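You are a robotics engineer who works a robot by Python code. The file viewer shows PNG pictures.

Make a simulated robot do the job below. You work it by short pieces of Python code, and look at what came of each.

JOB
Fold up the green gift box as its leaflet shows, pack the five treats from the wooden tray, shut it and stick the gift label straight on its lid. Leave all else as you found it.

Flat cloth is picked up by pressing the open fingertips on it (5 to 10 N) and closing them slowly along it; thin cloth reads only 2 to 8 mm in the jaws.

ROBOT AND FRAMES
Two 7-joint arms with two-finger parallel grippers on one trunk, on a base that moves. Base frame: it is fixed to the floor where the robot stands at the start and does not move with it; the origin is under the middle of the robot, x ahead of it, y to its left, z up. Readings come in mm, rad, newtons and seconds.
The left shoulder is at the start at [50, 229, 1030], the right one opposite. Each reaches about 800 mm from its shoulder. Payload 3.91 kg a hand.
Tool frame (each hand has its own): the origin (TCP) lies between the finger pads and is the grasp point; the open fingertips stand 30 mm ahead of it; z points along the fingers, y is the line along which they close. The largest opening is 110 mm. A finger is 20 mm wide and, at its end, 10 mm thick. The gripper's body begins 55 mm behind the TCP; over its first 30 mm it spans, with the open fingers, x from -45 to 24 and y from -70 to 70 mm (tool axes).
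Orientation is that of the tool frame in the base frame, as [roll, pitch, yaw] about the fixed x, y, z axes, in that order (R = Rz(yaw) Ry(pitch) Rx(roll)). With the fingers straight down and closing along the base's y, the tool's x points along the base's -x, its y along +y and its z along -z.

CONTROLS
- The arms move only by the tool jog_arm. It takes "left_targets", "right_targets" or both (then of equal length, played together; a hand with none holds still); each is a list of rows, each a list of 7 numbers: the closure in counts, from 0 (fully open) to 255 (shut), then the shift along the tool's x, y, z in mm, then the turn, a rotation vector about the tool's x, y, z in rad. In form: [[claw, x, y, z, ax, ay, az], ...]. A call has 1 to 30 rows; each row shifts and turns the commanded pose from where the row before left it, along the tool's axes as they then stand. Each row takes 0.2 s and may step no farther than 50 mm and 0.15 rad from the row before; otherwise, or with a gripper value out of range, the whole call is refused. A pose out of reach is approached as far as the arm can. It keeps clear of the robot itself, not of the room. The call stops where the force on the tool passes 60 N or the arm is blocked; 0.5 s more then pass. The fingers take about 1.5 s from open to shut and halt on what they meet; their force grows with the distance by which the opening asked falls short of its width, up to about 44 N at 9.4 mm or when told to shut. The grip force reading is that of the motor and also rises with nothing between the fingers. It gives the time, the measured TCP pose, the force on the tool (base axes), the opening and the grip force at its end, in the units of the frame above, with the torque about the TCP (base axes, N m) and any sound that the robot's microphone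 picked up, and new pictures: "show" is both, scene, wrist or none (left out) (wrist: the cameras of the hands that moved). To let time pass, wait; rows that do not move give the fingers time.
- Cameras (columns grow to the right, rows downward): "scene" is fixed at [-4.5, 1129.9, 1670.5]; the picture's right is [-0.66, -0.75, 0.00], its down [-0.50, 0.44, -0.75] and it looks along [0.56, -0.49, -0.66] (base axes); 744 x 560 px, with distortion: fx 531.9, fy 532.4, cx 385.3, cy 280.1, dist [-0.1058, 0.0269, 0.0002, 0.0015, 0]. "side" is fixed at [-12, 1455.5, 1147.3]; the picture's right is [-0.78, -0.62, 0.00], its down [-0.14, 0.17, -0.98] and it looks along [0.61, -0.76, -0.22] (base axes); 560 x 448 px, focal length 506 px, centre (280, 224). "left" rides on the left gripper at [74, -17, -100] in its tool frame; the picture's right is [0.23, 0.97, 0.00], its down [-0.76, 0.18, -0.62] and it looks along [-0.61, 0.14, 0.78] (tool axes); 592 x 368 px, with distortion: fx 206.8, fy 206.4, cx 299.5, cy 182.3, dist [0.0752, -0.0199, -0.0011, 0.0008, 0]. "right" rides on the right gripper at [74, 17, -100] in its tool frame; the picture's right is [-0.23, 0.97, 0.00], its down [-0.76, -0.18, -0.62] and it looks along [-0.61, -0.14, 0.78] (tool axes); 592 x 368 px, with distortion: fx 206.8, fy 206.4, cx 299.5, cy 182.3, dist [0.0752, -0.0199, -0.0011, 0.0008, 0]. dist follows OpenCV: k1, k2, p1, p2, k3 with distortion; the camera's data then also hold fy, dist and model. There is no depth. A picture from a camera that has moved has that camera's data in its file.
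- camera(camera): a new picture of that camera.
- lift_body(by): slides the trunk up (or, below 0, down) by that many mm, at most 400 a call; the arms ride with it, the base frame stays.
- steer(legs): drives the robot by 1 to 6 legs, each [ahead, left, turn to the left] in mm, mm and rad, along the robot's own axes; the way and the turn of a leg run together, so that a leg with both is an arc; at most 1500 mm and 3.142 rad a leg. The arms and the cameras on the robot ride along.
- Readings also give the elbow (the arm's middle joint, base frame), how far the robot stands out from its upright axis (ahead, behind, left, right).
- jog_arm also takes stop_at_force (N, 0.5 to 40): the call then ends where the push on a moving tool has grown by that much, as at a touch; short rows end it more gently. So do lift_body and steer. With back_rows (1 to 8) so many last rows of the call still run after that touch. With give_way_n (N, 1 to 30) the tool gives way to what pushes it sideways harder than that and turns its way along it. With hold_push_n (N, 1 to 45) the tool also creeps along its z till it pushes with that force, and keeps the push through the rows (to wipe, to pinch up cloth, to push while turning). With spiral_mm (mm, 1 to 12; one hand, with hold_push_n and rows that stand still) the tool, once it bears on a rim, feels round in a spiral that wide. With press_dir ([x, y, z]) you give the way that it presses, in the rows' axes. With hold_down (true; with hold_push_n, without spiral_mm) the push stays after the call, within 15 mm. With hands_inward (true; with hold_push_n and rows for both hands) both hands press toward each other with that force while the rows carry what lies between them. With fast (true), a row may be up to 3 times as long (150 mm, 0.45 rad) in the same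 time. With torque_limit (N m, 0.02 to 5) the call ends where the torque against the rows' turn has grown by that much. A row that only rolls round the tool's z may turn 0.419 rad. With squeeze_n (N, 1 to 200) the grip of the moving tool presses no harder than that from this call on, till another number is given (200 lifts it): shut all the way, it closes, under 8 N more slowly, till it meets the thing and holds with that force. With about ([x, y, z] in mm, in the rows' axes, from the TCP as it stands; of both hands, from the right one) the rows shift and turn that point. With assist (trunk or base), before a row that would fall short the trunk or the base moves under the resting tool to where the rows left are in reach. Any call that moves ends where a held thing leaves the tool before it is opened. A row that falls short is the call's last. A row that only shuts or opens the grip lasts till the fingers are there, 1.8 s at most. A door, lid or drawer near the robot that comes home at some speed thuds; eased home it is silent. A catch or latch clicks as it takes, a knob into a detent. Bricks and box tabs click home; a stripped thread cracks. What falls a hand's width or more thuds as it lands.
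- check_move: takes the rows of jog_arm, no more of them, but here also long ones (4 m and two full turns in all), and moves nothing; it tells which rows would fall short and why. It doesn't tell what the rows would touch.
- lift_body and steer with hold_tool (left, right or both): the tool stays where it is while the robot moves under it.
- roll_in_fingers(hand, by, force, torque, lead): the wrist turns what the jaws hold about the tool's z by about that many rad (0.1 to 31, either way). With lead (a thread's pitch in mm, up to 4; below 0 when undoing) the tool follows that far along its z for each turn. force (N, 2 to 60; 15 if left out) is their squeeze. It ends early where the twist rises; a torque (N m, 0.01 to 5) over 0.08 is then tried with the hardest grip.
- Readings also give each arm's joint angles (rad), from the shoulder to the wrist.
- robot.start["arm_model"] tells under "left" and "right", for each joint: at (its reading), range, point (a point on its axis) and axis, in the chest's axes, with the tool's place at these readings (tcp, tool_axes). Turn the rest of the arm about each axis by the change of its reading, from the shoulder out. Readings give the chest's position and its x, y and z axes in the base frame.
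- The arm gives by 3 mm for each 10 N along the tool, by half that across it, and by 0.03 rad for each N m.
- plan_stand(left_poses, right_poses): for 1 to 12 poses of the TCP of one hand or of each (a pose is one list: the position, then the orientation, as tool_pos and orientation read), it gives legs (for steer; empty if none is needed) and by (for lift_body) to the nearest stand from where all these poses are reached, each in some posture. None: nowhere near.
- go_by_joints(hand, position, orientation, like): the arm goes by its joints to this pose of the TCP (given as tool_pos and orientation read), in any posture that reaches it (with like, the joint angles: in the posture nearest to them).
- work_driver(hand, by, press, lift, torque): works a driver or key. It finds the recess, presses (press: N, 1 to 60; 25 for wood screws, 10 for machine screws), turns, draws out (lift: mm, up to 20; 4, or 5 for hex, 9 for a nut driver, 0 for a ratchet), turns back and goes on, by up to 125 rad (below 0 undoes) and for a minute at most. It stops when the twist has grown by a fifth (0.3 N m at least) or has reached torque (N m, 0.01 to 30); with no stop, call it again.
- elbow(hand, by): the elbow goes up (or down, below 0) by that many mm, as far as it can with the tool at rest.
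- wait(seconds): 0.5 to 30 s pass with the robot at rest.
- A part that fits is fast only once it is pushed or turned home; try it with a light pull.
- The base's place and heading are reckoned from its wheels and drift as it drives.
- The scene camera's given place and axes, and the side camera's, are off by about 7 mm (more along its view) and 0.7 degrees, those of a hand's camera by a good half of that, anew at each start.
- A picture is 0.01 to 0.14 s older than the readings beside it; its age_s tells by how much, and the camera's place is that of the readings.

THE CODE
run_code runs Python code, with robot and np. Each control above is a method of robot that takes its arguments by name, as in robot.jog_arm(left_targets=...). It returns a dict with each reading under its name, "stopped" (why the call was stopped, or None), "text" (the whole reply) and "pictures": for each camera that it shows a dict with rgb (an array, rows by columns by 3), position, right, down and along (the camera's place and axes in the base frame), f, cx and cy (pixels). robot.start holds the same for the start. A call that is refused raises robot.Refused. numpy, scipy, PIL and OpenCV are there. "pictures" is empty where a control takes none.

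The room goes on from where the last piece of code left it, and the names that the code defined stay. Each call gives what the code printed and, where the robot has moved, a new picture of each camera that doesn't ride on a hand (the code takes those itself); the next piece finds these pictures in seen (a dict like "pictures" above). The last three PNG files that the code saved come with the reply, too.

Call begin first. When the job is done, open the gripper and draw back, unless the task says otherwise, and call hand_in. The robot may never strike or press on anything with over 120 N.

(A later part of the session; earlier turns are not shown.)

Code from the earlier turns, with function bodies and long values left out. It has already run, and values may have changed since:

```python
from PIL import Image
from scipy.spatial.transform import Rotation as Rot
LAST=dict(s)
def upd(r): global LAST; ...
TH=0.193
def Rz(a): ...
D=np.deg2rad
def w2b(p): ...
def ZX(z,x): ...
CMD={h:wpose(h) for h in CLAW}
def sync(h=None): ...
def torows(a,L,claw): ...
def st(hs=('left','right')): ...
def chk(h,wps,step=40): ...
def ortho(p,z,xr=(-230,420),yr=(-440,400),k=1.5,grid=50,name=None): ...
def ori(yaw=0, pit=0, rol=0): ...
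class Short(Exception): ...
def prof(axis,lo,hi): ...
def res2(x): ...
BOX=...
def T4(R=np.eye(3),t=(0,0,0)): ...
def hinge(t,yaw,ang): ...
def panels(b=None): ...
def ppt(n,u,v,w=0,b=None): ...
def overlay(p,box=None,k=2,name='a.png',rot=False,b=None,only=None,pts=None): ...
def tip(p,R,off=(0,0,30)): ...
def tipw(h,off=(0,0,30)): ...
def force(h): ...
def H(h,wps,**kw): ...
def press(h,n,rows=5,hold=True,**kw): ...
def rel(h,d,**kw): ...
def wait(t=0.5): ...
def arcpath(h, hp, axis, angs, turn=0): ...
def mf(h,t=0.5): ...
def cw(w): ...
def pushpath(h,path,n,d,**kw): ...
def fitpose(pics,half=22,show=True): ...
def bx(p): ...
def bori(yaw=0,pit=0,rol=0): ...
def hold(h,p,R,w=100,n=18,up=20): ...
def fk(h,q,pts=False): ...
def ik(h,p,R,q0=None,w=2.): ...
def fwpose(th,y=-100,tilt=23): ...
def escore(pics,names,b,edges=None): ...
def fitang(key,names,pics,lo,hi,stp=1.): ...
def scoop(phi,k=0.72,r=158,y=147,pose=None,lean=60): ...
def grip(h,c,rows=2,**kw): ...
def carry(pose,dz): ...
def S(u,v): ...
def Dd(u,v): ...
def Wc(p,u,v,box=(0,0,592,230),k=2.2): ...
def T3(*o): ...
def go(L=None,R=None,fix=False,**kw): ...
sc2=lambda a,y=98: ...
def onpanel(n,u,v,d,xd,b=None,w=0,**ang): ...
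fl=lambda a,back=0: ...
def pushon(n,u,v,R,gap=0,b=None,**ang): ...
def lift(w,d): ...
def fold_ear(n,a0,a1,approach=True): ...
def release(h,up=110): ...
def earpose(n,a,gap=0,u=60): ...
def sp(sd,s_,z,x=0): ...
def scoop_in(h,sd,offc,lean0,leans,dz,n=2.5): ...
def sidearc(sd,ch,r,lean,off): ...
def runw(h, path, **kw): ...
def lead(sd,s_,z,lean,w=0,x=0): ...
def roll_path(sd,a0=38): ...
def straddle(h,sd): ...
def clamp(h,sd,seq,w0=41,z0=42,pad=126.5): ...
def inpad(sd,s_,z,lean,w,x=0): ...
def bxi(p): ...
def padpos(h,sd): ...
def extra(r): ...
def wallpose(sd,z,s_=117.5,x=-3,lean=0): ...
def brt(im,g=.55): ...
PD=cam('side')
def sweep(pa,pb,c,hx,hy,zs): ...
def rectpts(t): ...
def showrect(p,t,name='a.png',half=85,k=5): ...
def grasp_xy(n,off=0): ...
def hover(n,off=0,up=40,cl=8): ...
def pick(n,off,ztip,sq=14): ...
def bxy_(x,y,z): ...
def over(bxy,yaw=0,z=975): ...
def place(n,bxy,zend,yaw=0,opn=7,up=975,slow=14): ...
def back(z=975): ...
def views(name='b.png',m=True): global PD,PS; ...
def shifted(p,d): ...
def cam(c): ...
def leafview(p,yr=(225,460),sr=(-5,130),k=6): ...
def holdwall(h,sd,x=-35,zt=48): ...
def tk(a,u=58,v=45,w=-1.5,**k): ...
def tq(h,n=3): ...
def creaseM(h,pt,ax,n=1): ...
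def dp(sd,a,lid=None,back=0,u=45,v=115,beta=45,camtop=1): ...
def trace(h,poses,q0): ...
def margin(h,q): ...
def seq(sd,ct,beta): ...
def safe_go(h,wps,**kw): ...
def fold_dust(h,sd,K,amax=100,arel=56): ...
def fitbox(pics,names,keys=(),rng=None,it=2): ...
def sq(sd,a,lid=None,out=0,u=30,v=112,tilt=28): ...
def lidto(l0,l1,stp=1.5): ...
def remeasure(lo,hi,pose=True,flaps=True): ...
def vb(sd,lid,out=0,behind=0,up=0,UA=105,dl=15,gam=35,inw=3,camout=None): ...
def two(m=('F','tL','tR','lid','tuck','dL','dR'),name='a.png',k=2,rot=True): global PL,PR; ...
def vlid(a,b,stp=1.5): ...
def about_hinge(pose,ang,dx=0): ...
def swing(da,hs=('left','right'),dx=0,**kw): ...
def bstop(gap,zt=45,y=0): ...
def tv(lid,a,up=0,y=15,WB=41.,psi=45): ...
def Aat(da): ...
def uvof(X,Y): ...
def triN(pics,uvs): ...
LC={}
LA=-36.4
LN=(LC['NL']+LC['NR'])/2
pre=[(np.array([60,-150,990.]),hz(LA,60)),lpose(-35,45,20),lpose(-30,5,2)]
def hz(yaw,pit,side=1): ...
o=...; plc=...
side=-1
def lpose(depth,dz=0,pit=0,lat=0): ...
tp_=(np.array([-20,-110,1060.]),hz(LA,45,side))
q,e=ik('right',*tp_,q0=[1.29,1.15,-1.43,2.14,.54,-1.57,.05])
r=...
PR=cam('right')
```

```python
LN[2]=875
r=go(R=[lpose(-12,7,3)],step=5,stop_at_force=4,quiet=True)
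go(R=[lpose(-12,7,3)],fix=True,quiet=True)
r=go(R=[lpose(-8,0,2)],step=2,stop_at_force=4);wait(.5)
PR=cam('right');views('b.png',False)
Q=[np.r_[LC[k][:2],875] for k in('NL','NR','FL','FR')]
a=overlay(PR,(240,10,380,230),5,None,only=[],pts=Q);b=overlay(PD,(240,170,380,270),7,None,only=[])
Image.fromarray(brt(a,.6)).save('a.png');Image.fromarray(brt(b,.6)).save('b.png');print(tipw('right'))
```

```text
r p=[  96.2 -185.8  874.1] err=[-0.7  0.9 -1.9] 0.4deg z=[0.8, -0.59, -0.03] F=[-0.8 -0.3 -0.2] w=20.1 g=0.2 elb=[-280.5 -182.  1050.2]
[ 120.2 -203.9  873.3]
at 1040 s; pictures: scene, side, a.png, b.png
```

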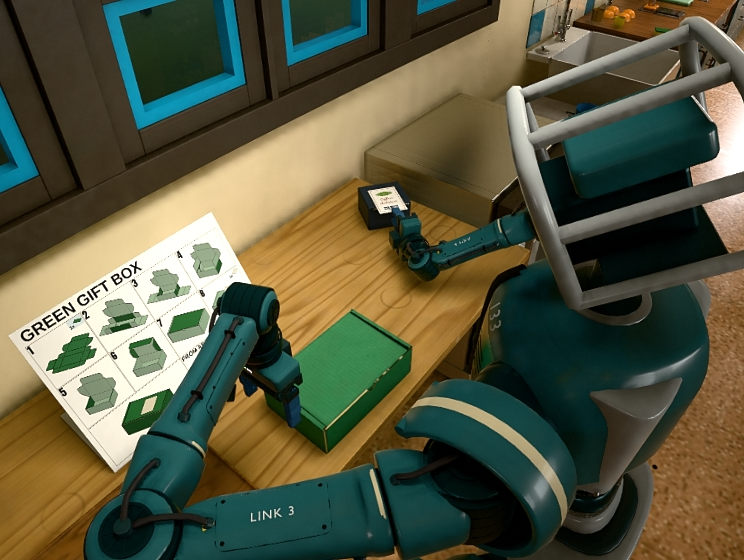

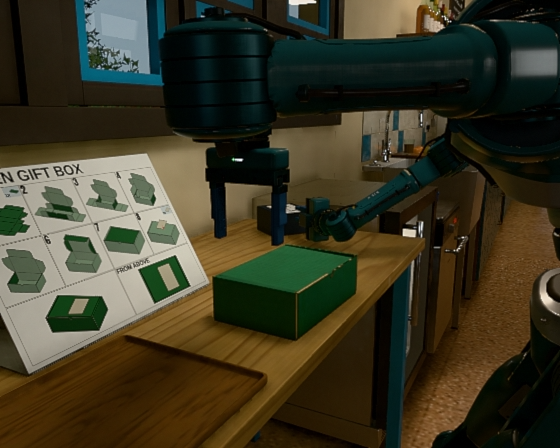

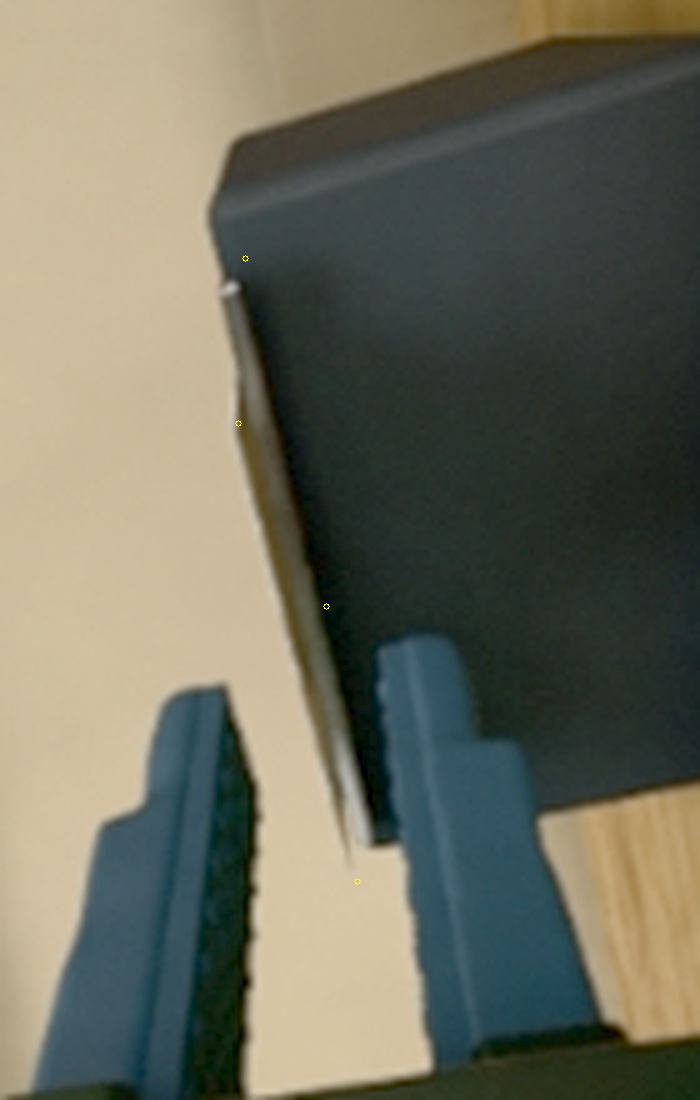

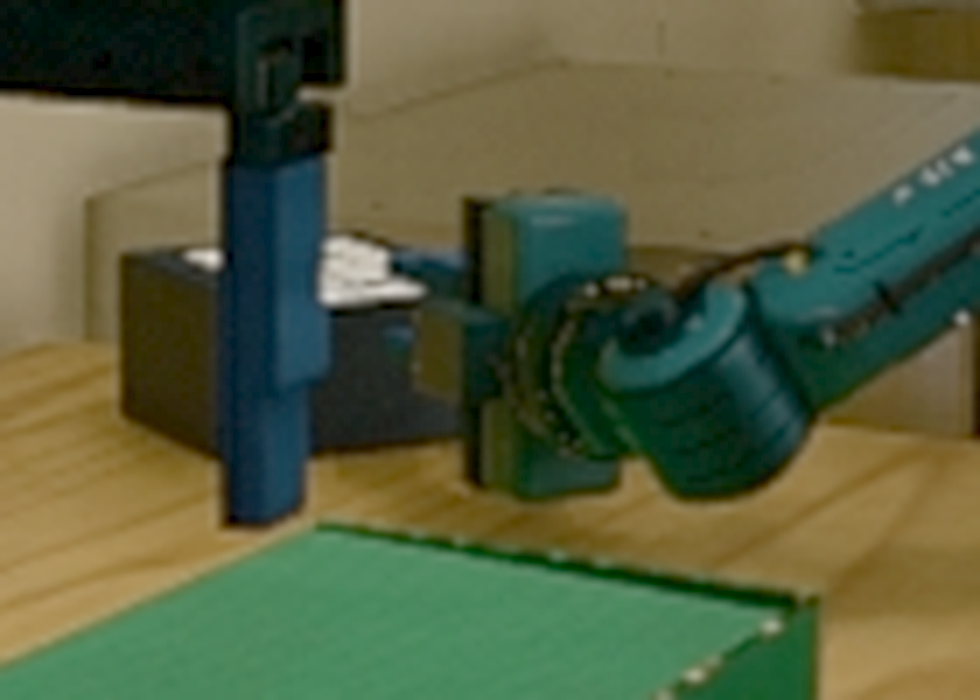

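```python
LN[2]=875.4
sync('right')
go(R=[lpose(-4,0,.7)],step=3,quiet=True);go(R=[lpose(14,0,.7)],step=3,stop_at_force=3)
print(tipw('right')-lpose(14,0,.7)[0]-lpose(14,0,.7)[1]@[0,0,30])
grip('right',cw(8),3,squeeze_n=30)
PR=cam('right');a=overlay(PR,(240,10,380,230),5,None,only=[]);Image.fromarray(brt(a,.6)).save('a.png')
```

```text
r p=[ 115.6 -199.9  875.7] err=[ 0.9 -0.2 -0.1] 0.2deg z=[0.8, -0.59, -0.02] F=[-0.6  0.2  0.2] w=20.1 g=0.1 elb=[-273.2 -174.4 1049.7]
[ 0.9 -0.2 -0.2]
r p=[ 115.3 -199.9  875.7] err=[ 0.6 -0.1 -0.1] 0.1deg z=[0.8, -0.59, -0.01] F=[ 0.3 -0.3 -0.5] w=8.4 g=0.0 elb=[-273.2 -174.4 1049.7]
at 1043 s; pictures: scene, side, a.png
```

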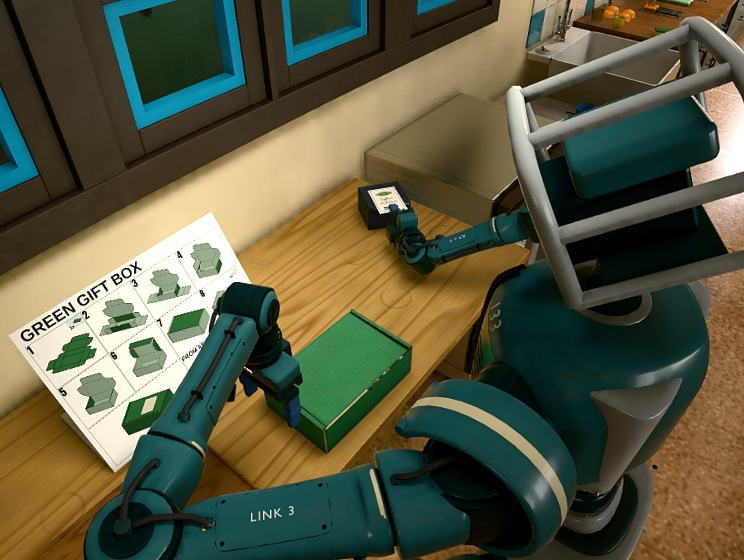

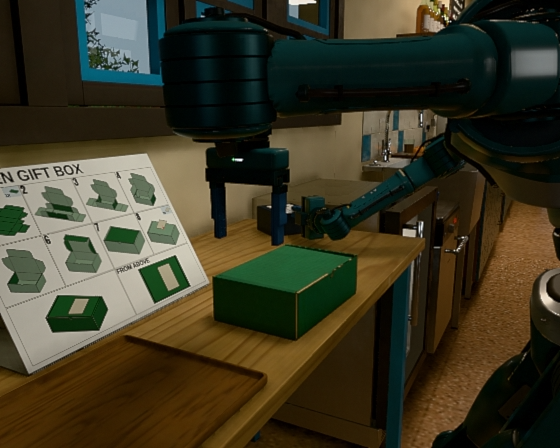

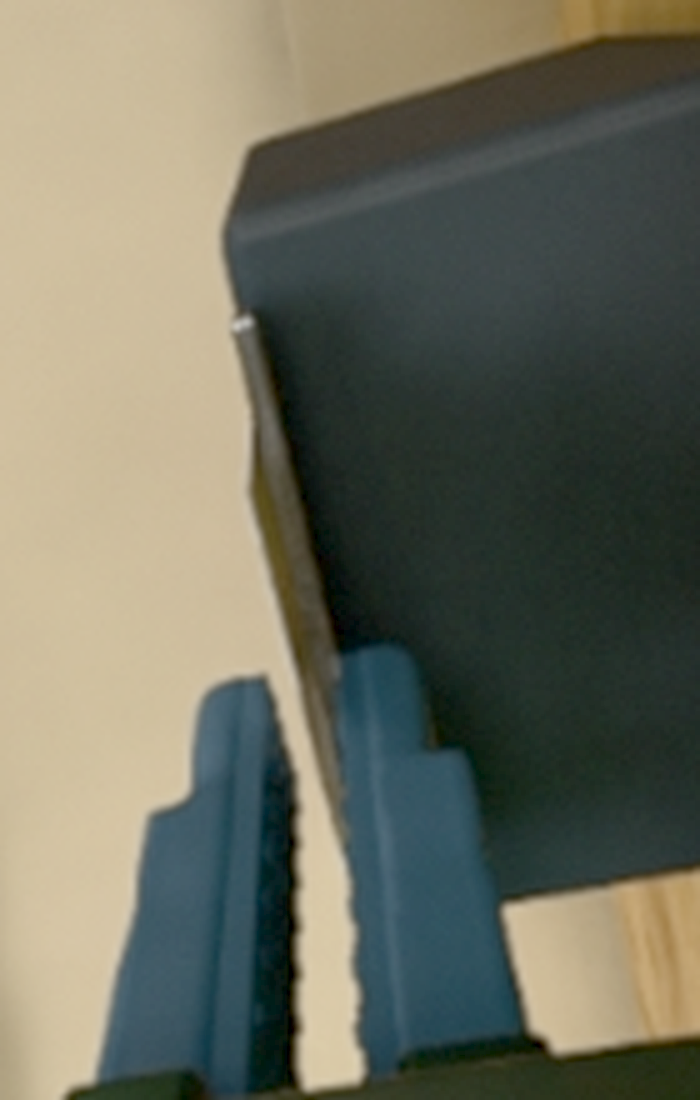

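```python
grip('right',255,5,squeeze_n=30);print(mf('right'))
for d,dz in((12,1.5),(9,4),(4,8)):
    r=go(R=[lpose(d,dz,.7)],step=1.5,stop_at_force=6);print(mf('right'),LAST['right_torque'])
    if r['stopped']: break
PR=cam('right');PD=cam('side');PS=cam('scene')
a=overlay(PR,(240,10,380,230),4,None,only=[]);b=overlay(PS,(345,160,445,270),8,None,only=[])
Image.fromarray(brt(np.hstack([a,b]),.6)).save('a.png')
```

```text
r p=[ 115.4 -199.9  876. ] err=[ 0.7 -0.1  0.2] 0.1deg z=[0.8, -0.59, -0.01] F=[0.5 0.1 0.5] w=0.2 g=40.0 elb=[-270.3 -174.2 1051.7]
[ 0.  -0.1  0.5]
r p=[ 114.4 -198.9  877.6] err=[ 1.4 -0.3  0.3] 0.2deg z=[0.81, -0.59, -0.02] F=[0.5 0.3 0. ] w=0.2 g=40.4 elb=[-272.9 -174.5 1048.3]
[0.  0.7 0.2] [0.02, -0.02, 0.0]
r p=[ 111.6 -197.1  879.5] err=[ 1.  -0.3 -0.3] 0.2deg z=[0.8, -0.59, -0.02] F=[-0.5  0.2  0. ] w=0.2 g=40.4 elb=[-272.9 -176.8 1051.4]
[ 0.  -0.2  0.3] [-0.02, -0.02, 0.03]
r p=[ 108.1 -194.2  883.2] err=[ 1.5 -0.4 -0.6] 0.2deg z=[0.8, -0.59, -0.02] F=[-0.1 -0.8 -0.9] w=0.2 g=39.5 elb=[-273.3 -180.4 1053.8]
[-0.5  0.3  0.2] [-0.01, 0.02, 0.01]
at 1050 s; pictures: scene, side, a.png
```

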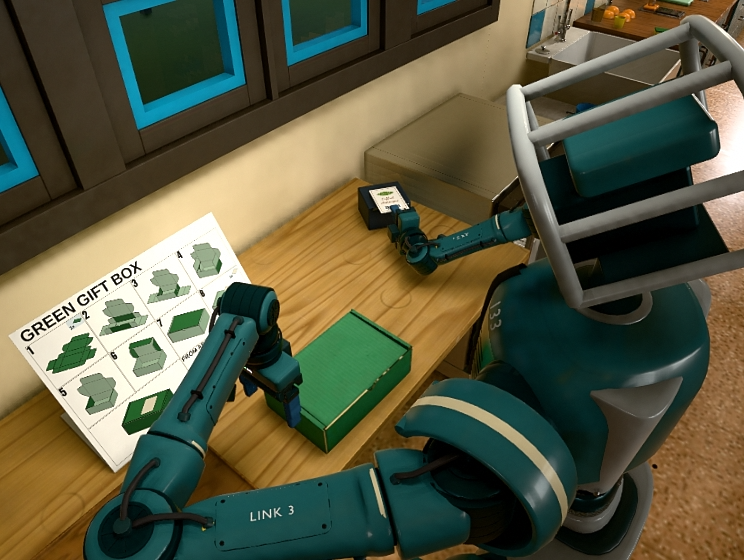

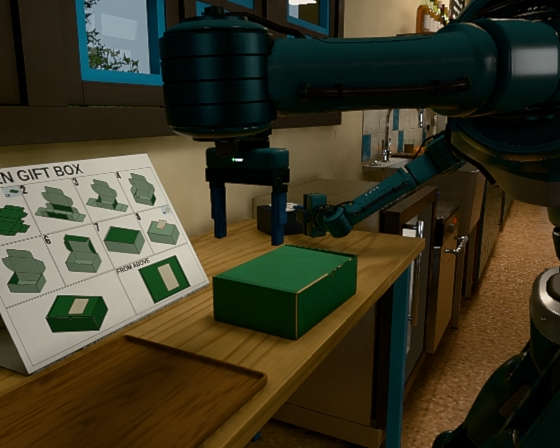

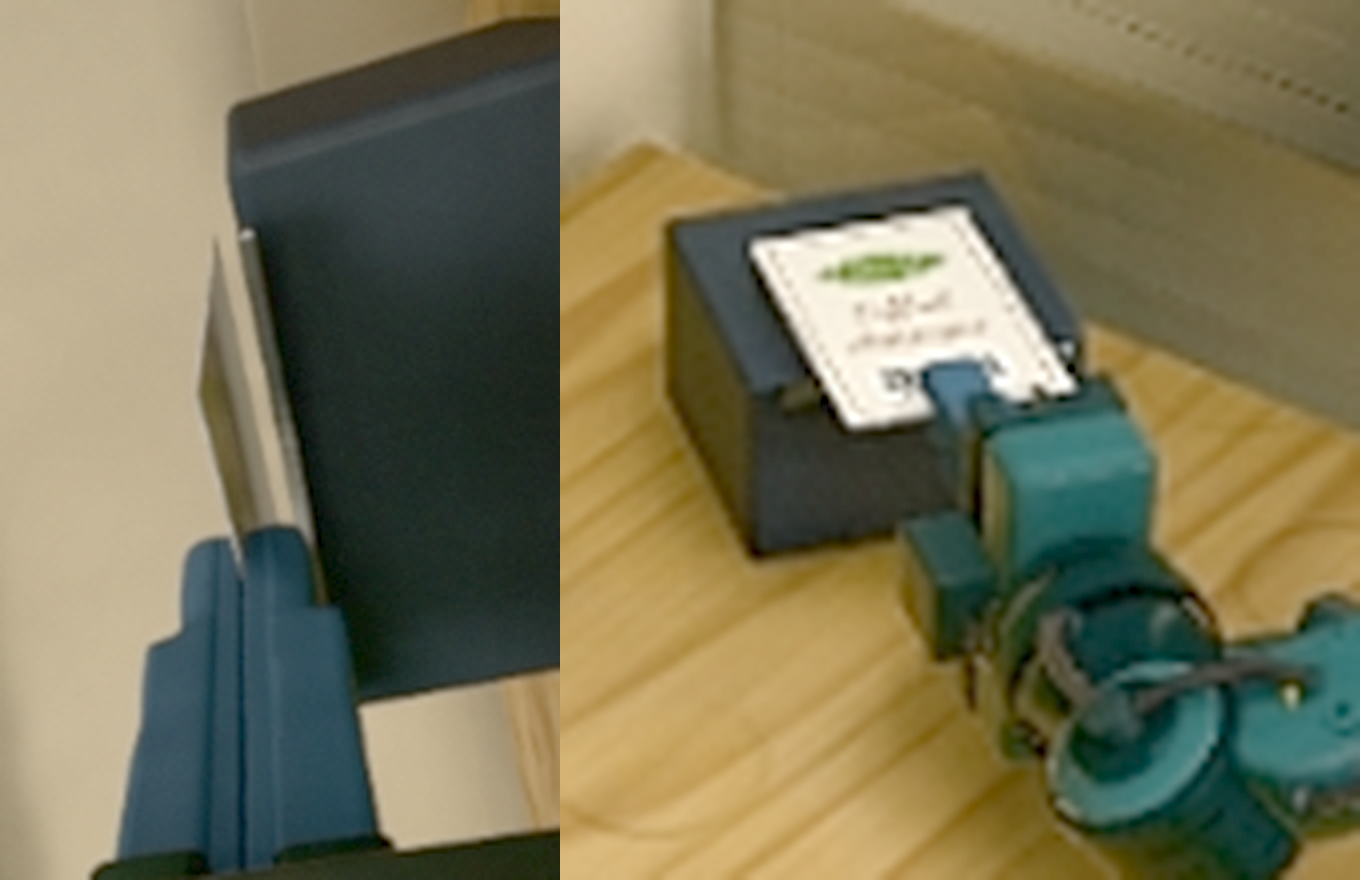

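```python
go(R=[lpose(0,50,.7),lpose(-60,80,5)],step=12,quiet=True)
safe_go('right',[(np.array([-70,40,975.]),hz(-10,8,side))],step=20)
for dx in(0,40,80):
  for pit in(8,14,20):
    plc=tip(bx([-43+dx,-20,78+100*np.sin(D(pit))]),hz(BOX['pose'][2],pit,side))
    r=robot.check_move(right_targets=torows(CMD['right'],[lift(plc,[0,-100,50]),lift(plc,[0,0,40]),plc,lift(plc,[-25,0,0]),lift(plc,[-25,0,50])],255));print(dx,pit,r['text'][:230])
views('b.png',False)
```

```text
r p=[-70.1  43.6 975. ] err=[-0.1  3.6  0. ] 0.3deg z=[0.97, -0.18, -0.14] F=[ 0.3  0.5 -0.5] w=0.2 g=40.0 elb=[-308.3 -213.1 1069.7]
0 8 right hand would fall short: row 4, 5 (row 4: the arm would meet the robot's body; short by 5.0 mm and 0.0 rad; no clear posture reaches the last pose from here; it does with the base -71.0 mm ahead and 71.0 to the left; it does w
0 14 right hand would fall short: row 5 (row 5: the arm would meet the robot's body; short by 11.0 mm and 0.0 rad; the last pose is in reach with the trunk moved by 50.0 mm; with assist the robot looks for a place from which the rows a
0 20 right hand would fall short: row 5 (row 5: the arm would meet the robot's body; short by 40.0 mm and 0.0 rad; the last pose is in reach with the trunk moved by 50.0 mm; with assist the robot looks for a place from which the rows a
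40 8 every row is in reach
40 14 every row is in reach
40 20 every row is in reach
80 8 every row is in reach
80 14 every row is in reach
80 20 every row is in reach
at 1056 s; pictures: scene, side, b.png
```

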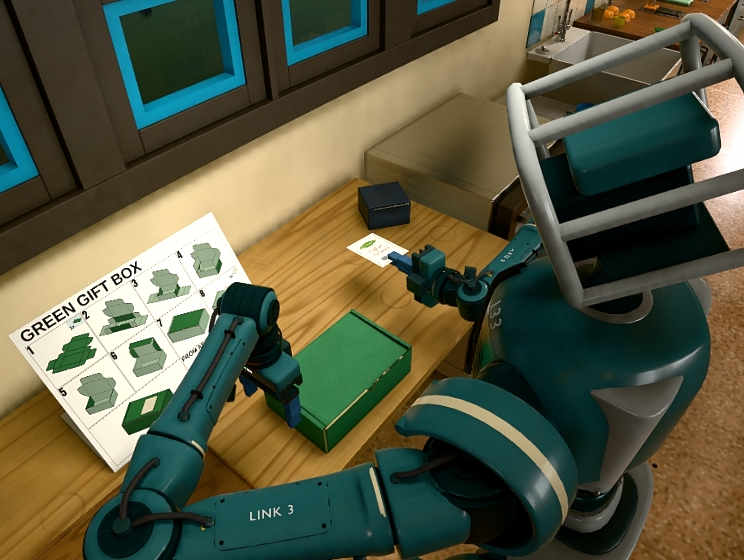

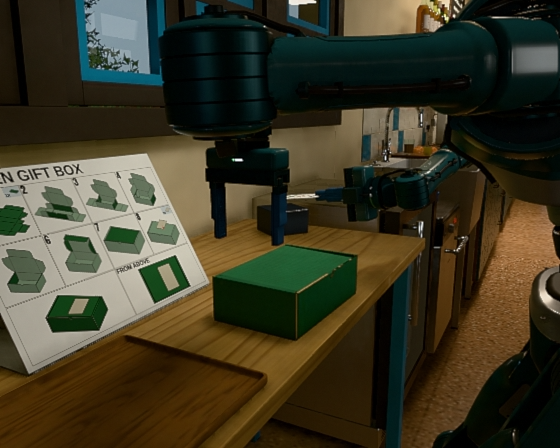

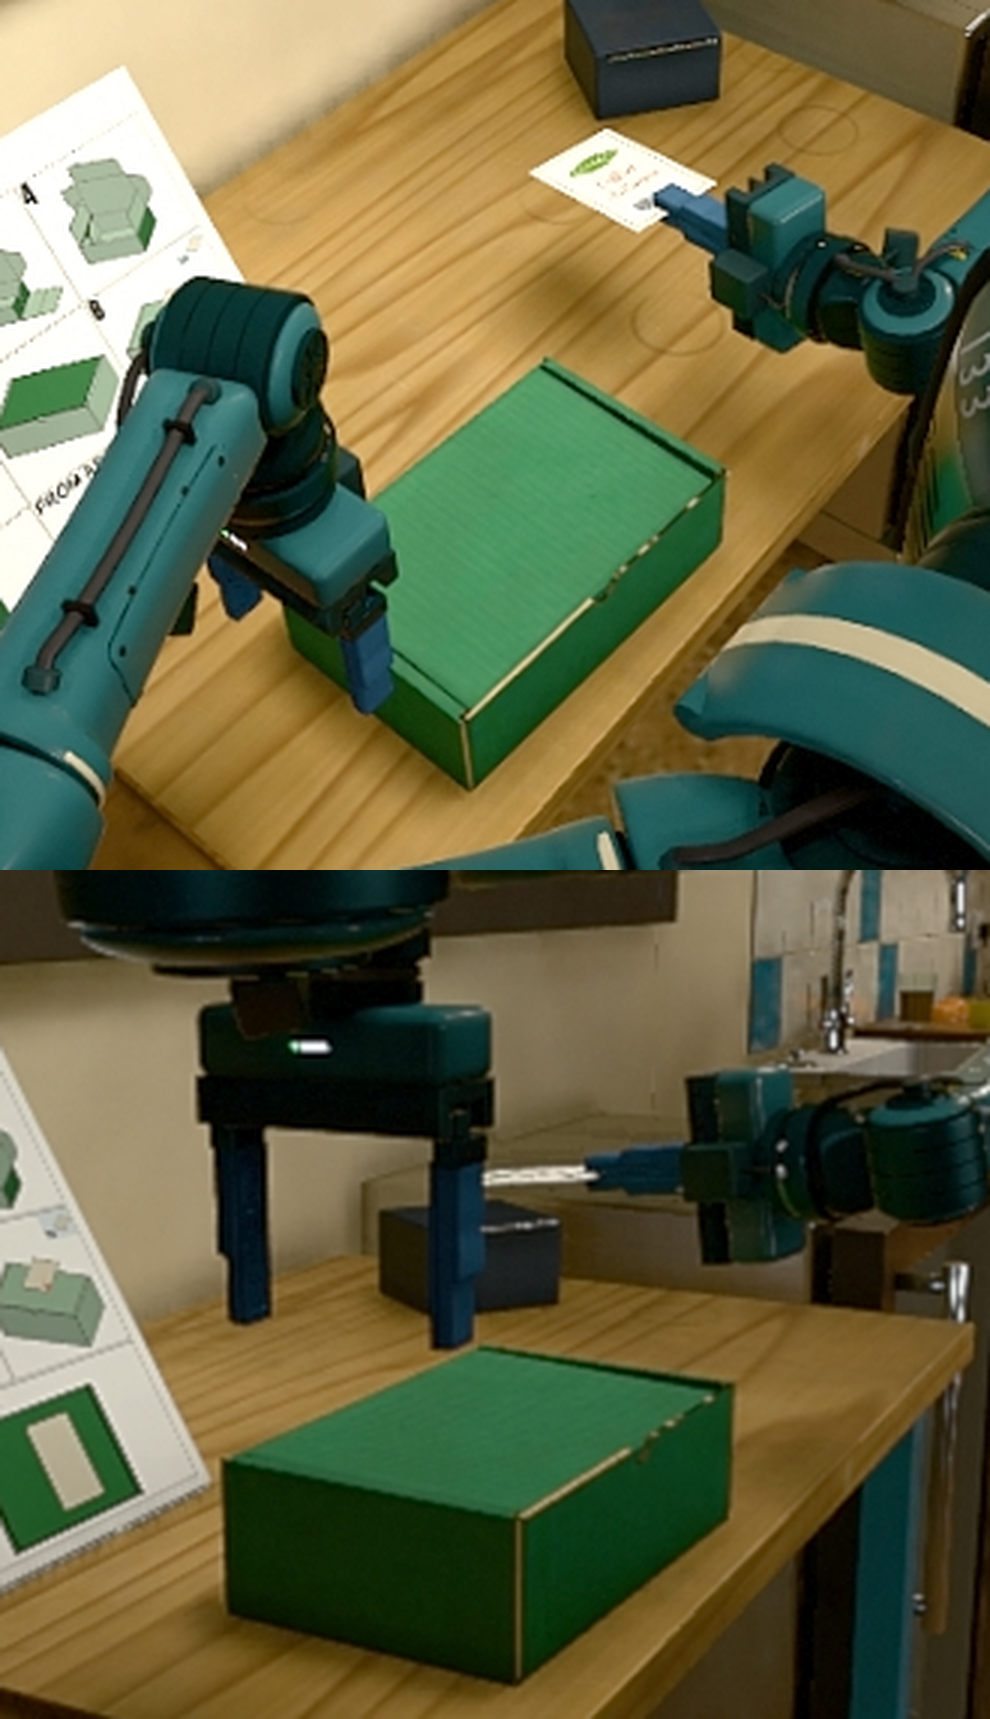

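```python
R0_=ori(0)
safe_go('left',[(np.array([-190,400,990.]),ori(-40)),(np.array([-195,268,960.]),R0_)],cl=cw(105),quiet=True)
r=go(L=[(np.array([-195,268,862.]),R0_)],step=12,stop_at_force=4)
if r['stopped']: raise Short('touch')
r=go(L=[(np.array([-116,268,862.]),R0_)],step=4,stop_at_force=8)
go(L=[lift(CMD['left'],[-12,0,0]),lift(CMD['left'],[-15,0,100])],step=12,quiet=True)
go(L=[(np.array([-30,300,990.]),ori(0,-15,0))]);wait(.5)
BOX['pose']=[-24,266,0];BOX.update(lid=91,tuck=88,F=89,Bk=90.5)
PL=cam('left');views()
overlay(PL,None,2,'a.png',rot=True,only=['lid','tL','tR','F'])
```

```text
l p=[-194.7  268.2  863.4] err=[0.3 0.2 1.4] 0.4deg z=[0.01, -0.0, -1.0] F=[0.6 0.1 0.4] w=104.7 g=0.0 elb=[-173.4  567.9 1085.4]
l p=[-116.3  268.9  863.5] err=[-0.3  0.9  1.5] 0.4deg z=[0.01, -0.0, -1.0] F=[-1.2 -0.5  0.2] w=104.7 g=0.2 elb=[-166.4  565.  1096.4]
l p=[-29.5 302.7 991.1] err=[0.5 2.7 1.1] 0.5deg z=[-0.26, -0.01, -0.97] F=[-0.6 -0.3  0.6] w=104.7 g=0.0 elb=[-150.3  550.6 1155.8]
at 1072 s; pictures: scene, side, b.png, a.png
```

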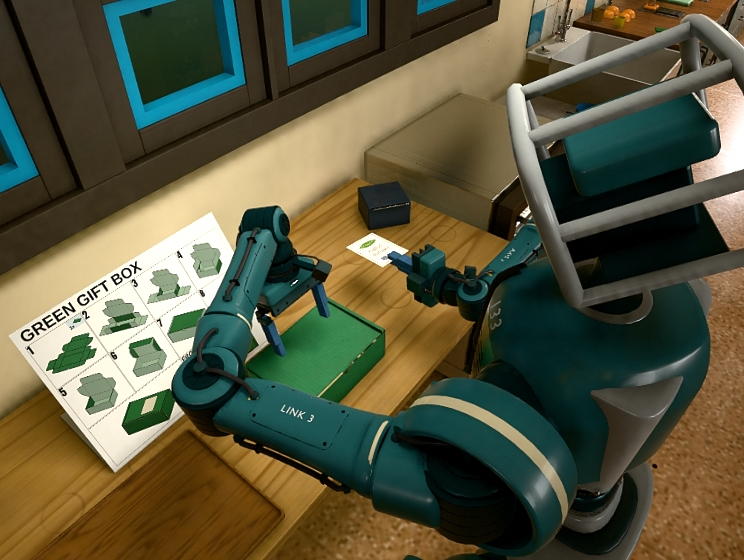

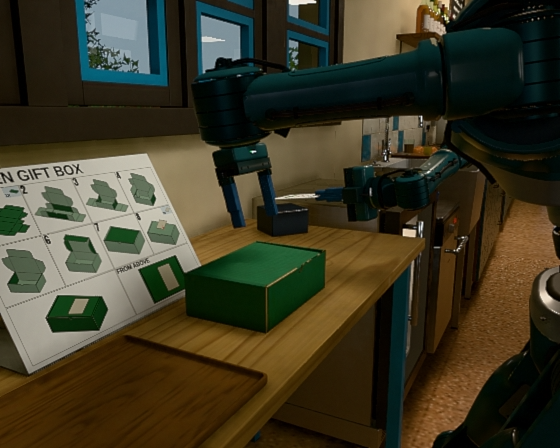

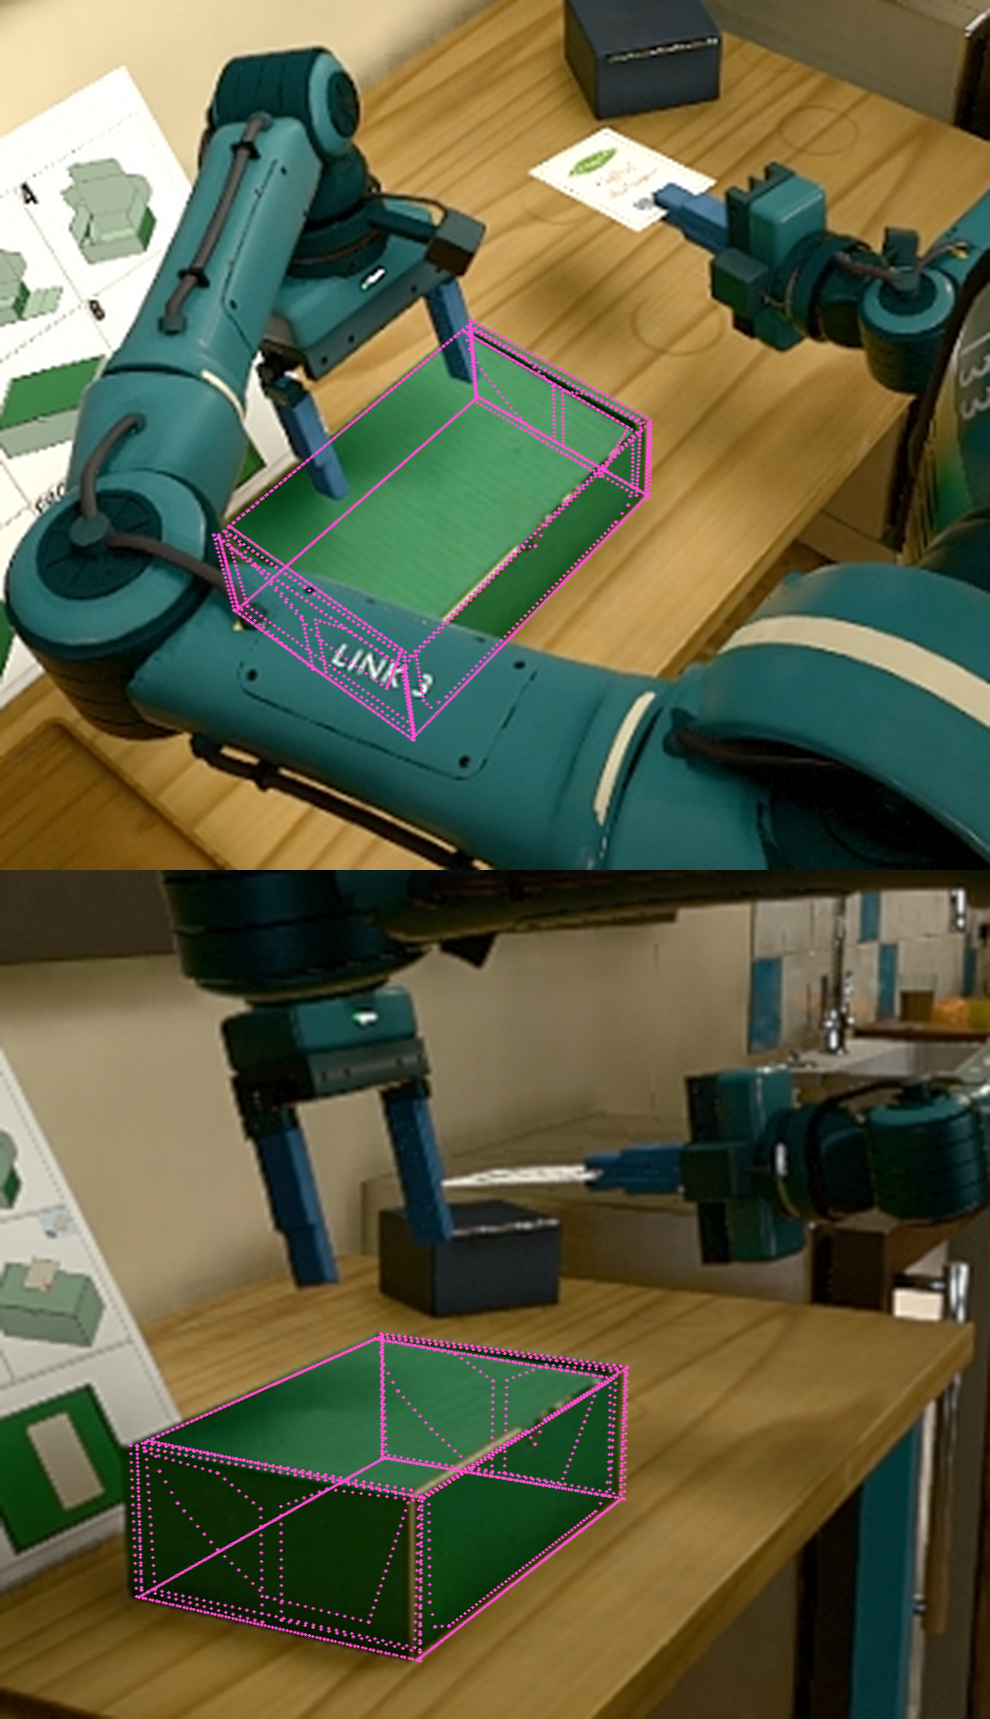

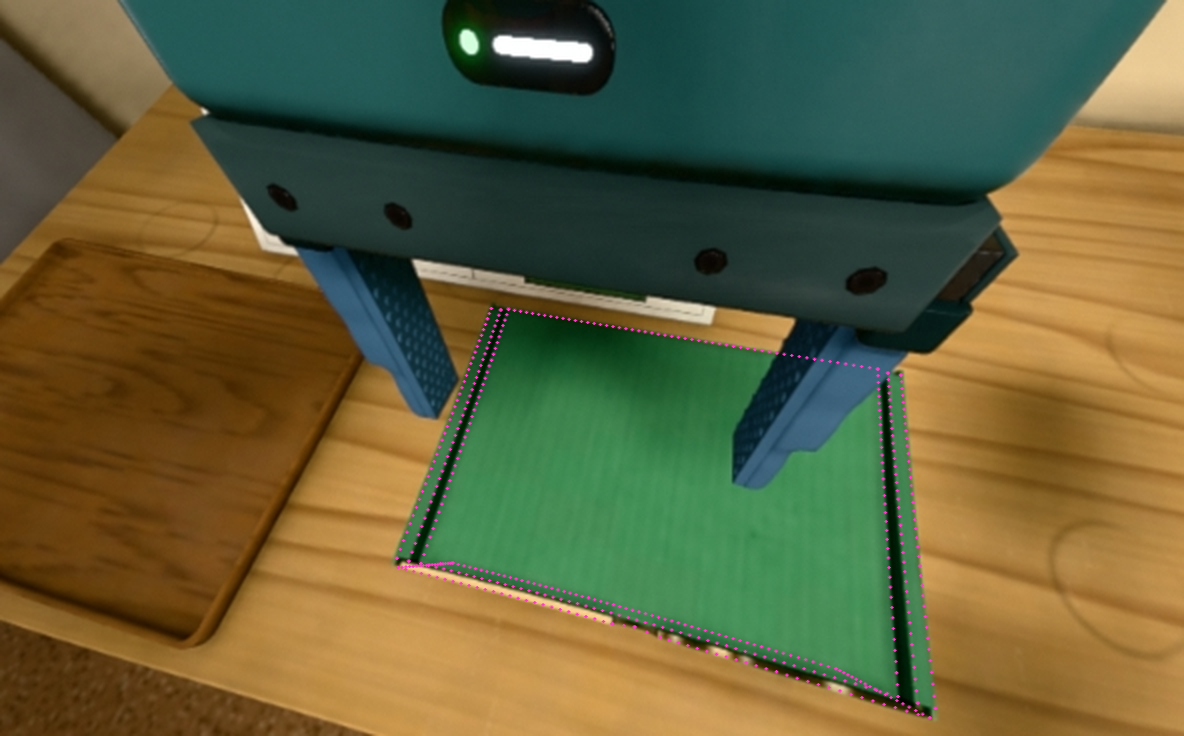

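```python
PB=PL
Image.fromarray(brt(ortho(PB,880.5,(-120,80),(125,405),5,20),.7)).save('b.png')
# left hand: watch from the left, clear of the label
safe_go('left',[(np.array([-20,400,1030.]),ori(-45,-10,0)),(np.array([-10,280,1010.]),ori(-90,-20,0))],cl=0)
def labpose(dz,pit=9,dx=0,dy=0,dyaw=0):
    # tips 14 mm inside the label's near end; far end dz above the lid
    yaw=BOX['pose'][2]+dyaw;R=hz(yaw,pit,side);far=bxy_(57.5+dx,-20+dy,880+dz)
    return tip(far,R,(0,0,30+101))
safe_go('right',[lift(labpose(50),[0,-110,0]),labpose(25)],step=20,fix=True);wait(.5)
PL=cam('left');overlay(PL,None,2,'a.png',rot=True,only=[])
```

```text
l p=[ -11.6  277.  1009.2] err=[-1.6 -3.  -0.8] 0.2deg z=[0.0, 0.34, -0.94] F=[-0.3 -0.7  0.3] w=109.9 g=0.1 elb=[-140.6  481.5 1207.7]
r p=[-97.7 243.7 925.9] err=[-1.8 -2.3  0.4] 0.4deg z=[0.99, 0.0, -0.15] F=[ 0.8 -0.7  1. ] w=0.2 g=39.9 elb=[-243.7  -55.4  981.9]
r p=[-94.6 246.3 924.8] err=[ 1.3  0.3 -0.7] 0.3deg z=[0.99, 0.0, -0.16] F=[ 0.7 -0.   0.4] w=0.2 g=40.5 elb=[-240.3  -51.2  981.5]
at 1079 s; pictures: scene, side, b.png, a.png
```

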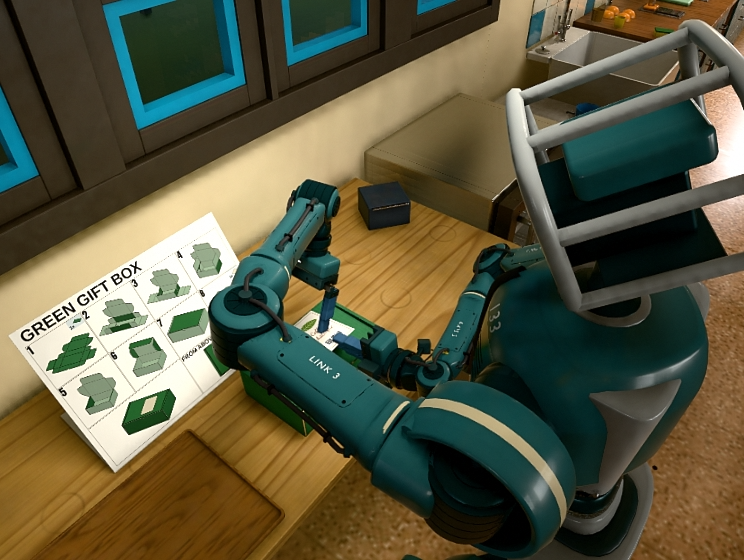

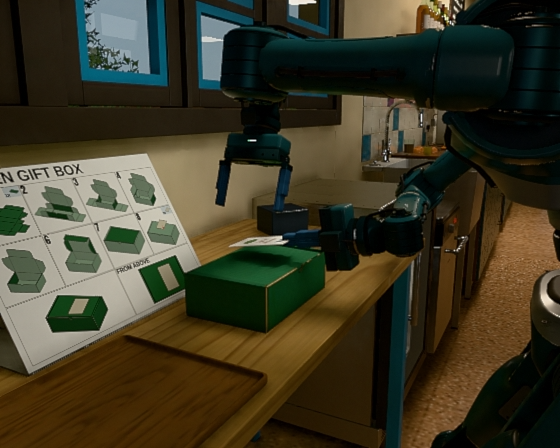

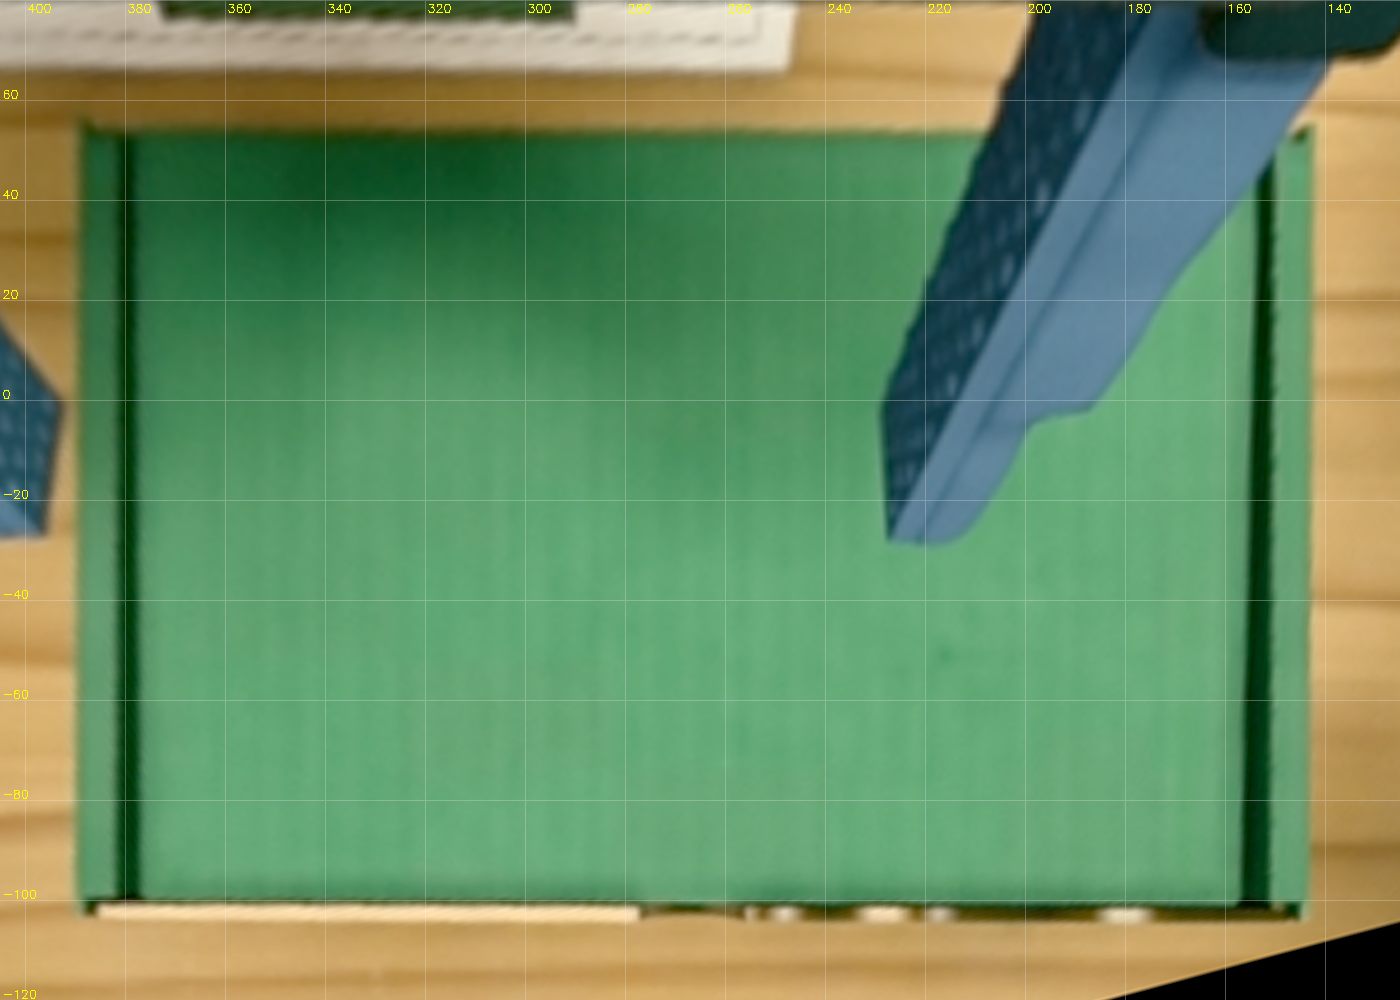

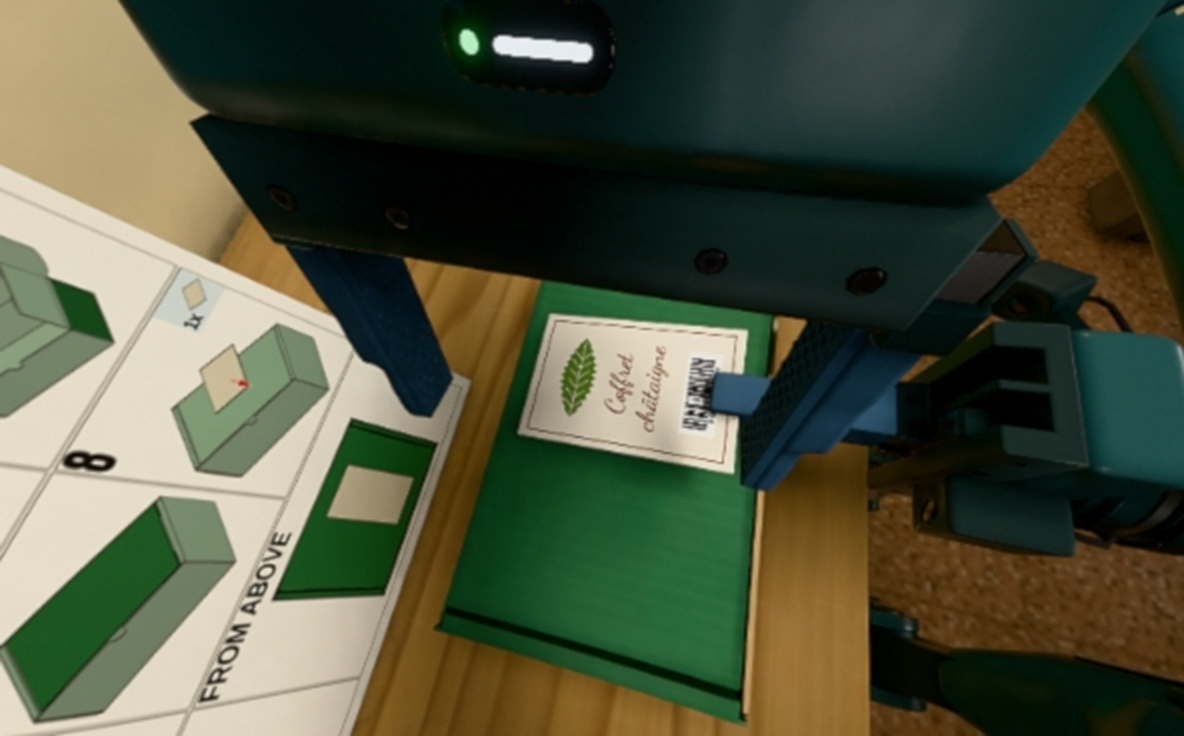

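```python
st()
PL=cam('left'); PR=cam('right')
from PIL import Image
Image.fromarray(PL['rgb']).resize((1776,1104),Image.LANCZOS).save('/tmp/a.png')
Image.fromarray(PR['rgb']).resize((1776,1104),Image.LANCZOS).save('/tmp/b.png')
```

```text
l p=[ -11.2  278.1 1009.2] err=[-1.2 -1.9 -0.8] 0.1deg z=[0.0, 0.34, -0.94] F=[-0.1  0.1 -0.5] w=109.9 g=0.0 elb=[-142.6  479.9 1205. ]
r p=[-94.8 246.4 924.9] err=[ 1.1  0.4 -0.6] 0.3deg z=[0.99, -0.0, -0.16] F=[0.4 0.1 1.5] w=0.2 g=40.1 elb=[-242.2  -49.4  980.2]
at 1079 s; pictures: a.png, b.png
```

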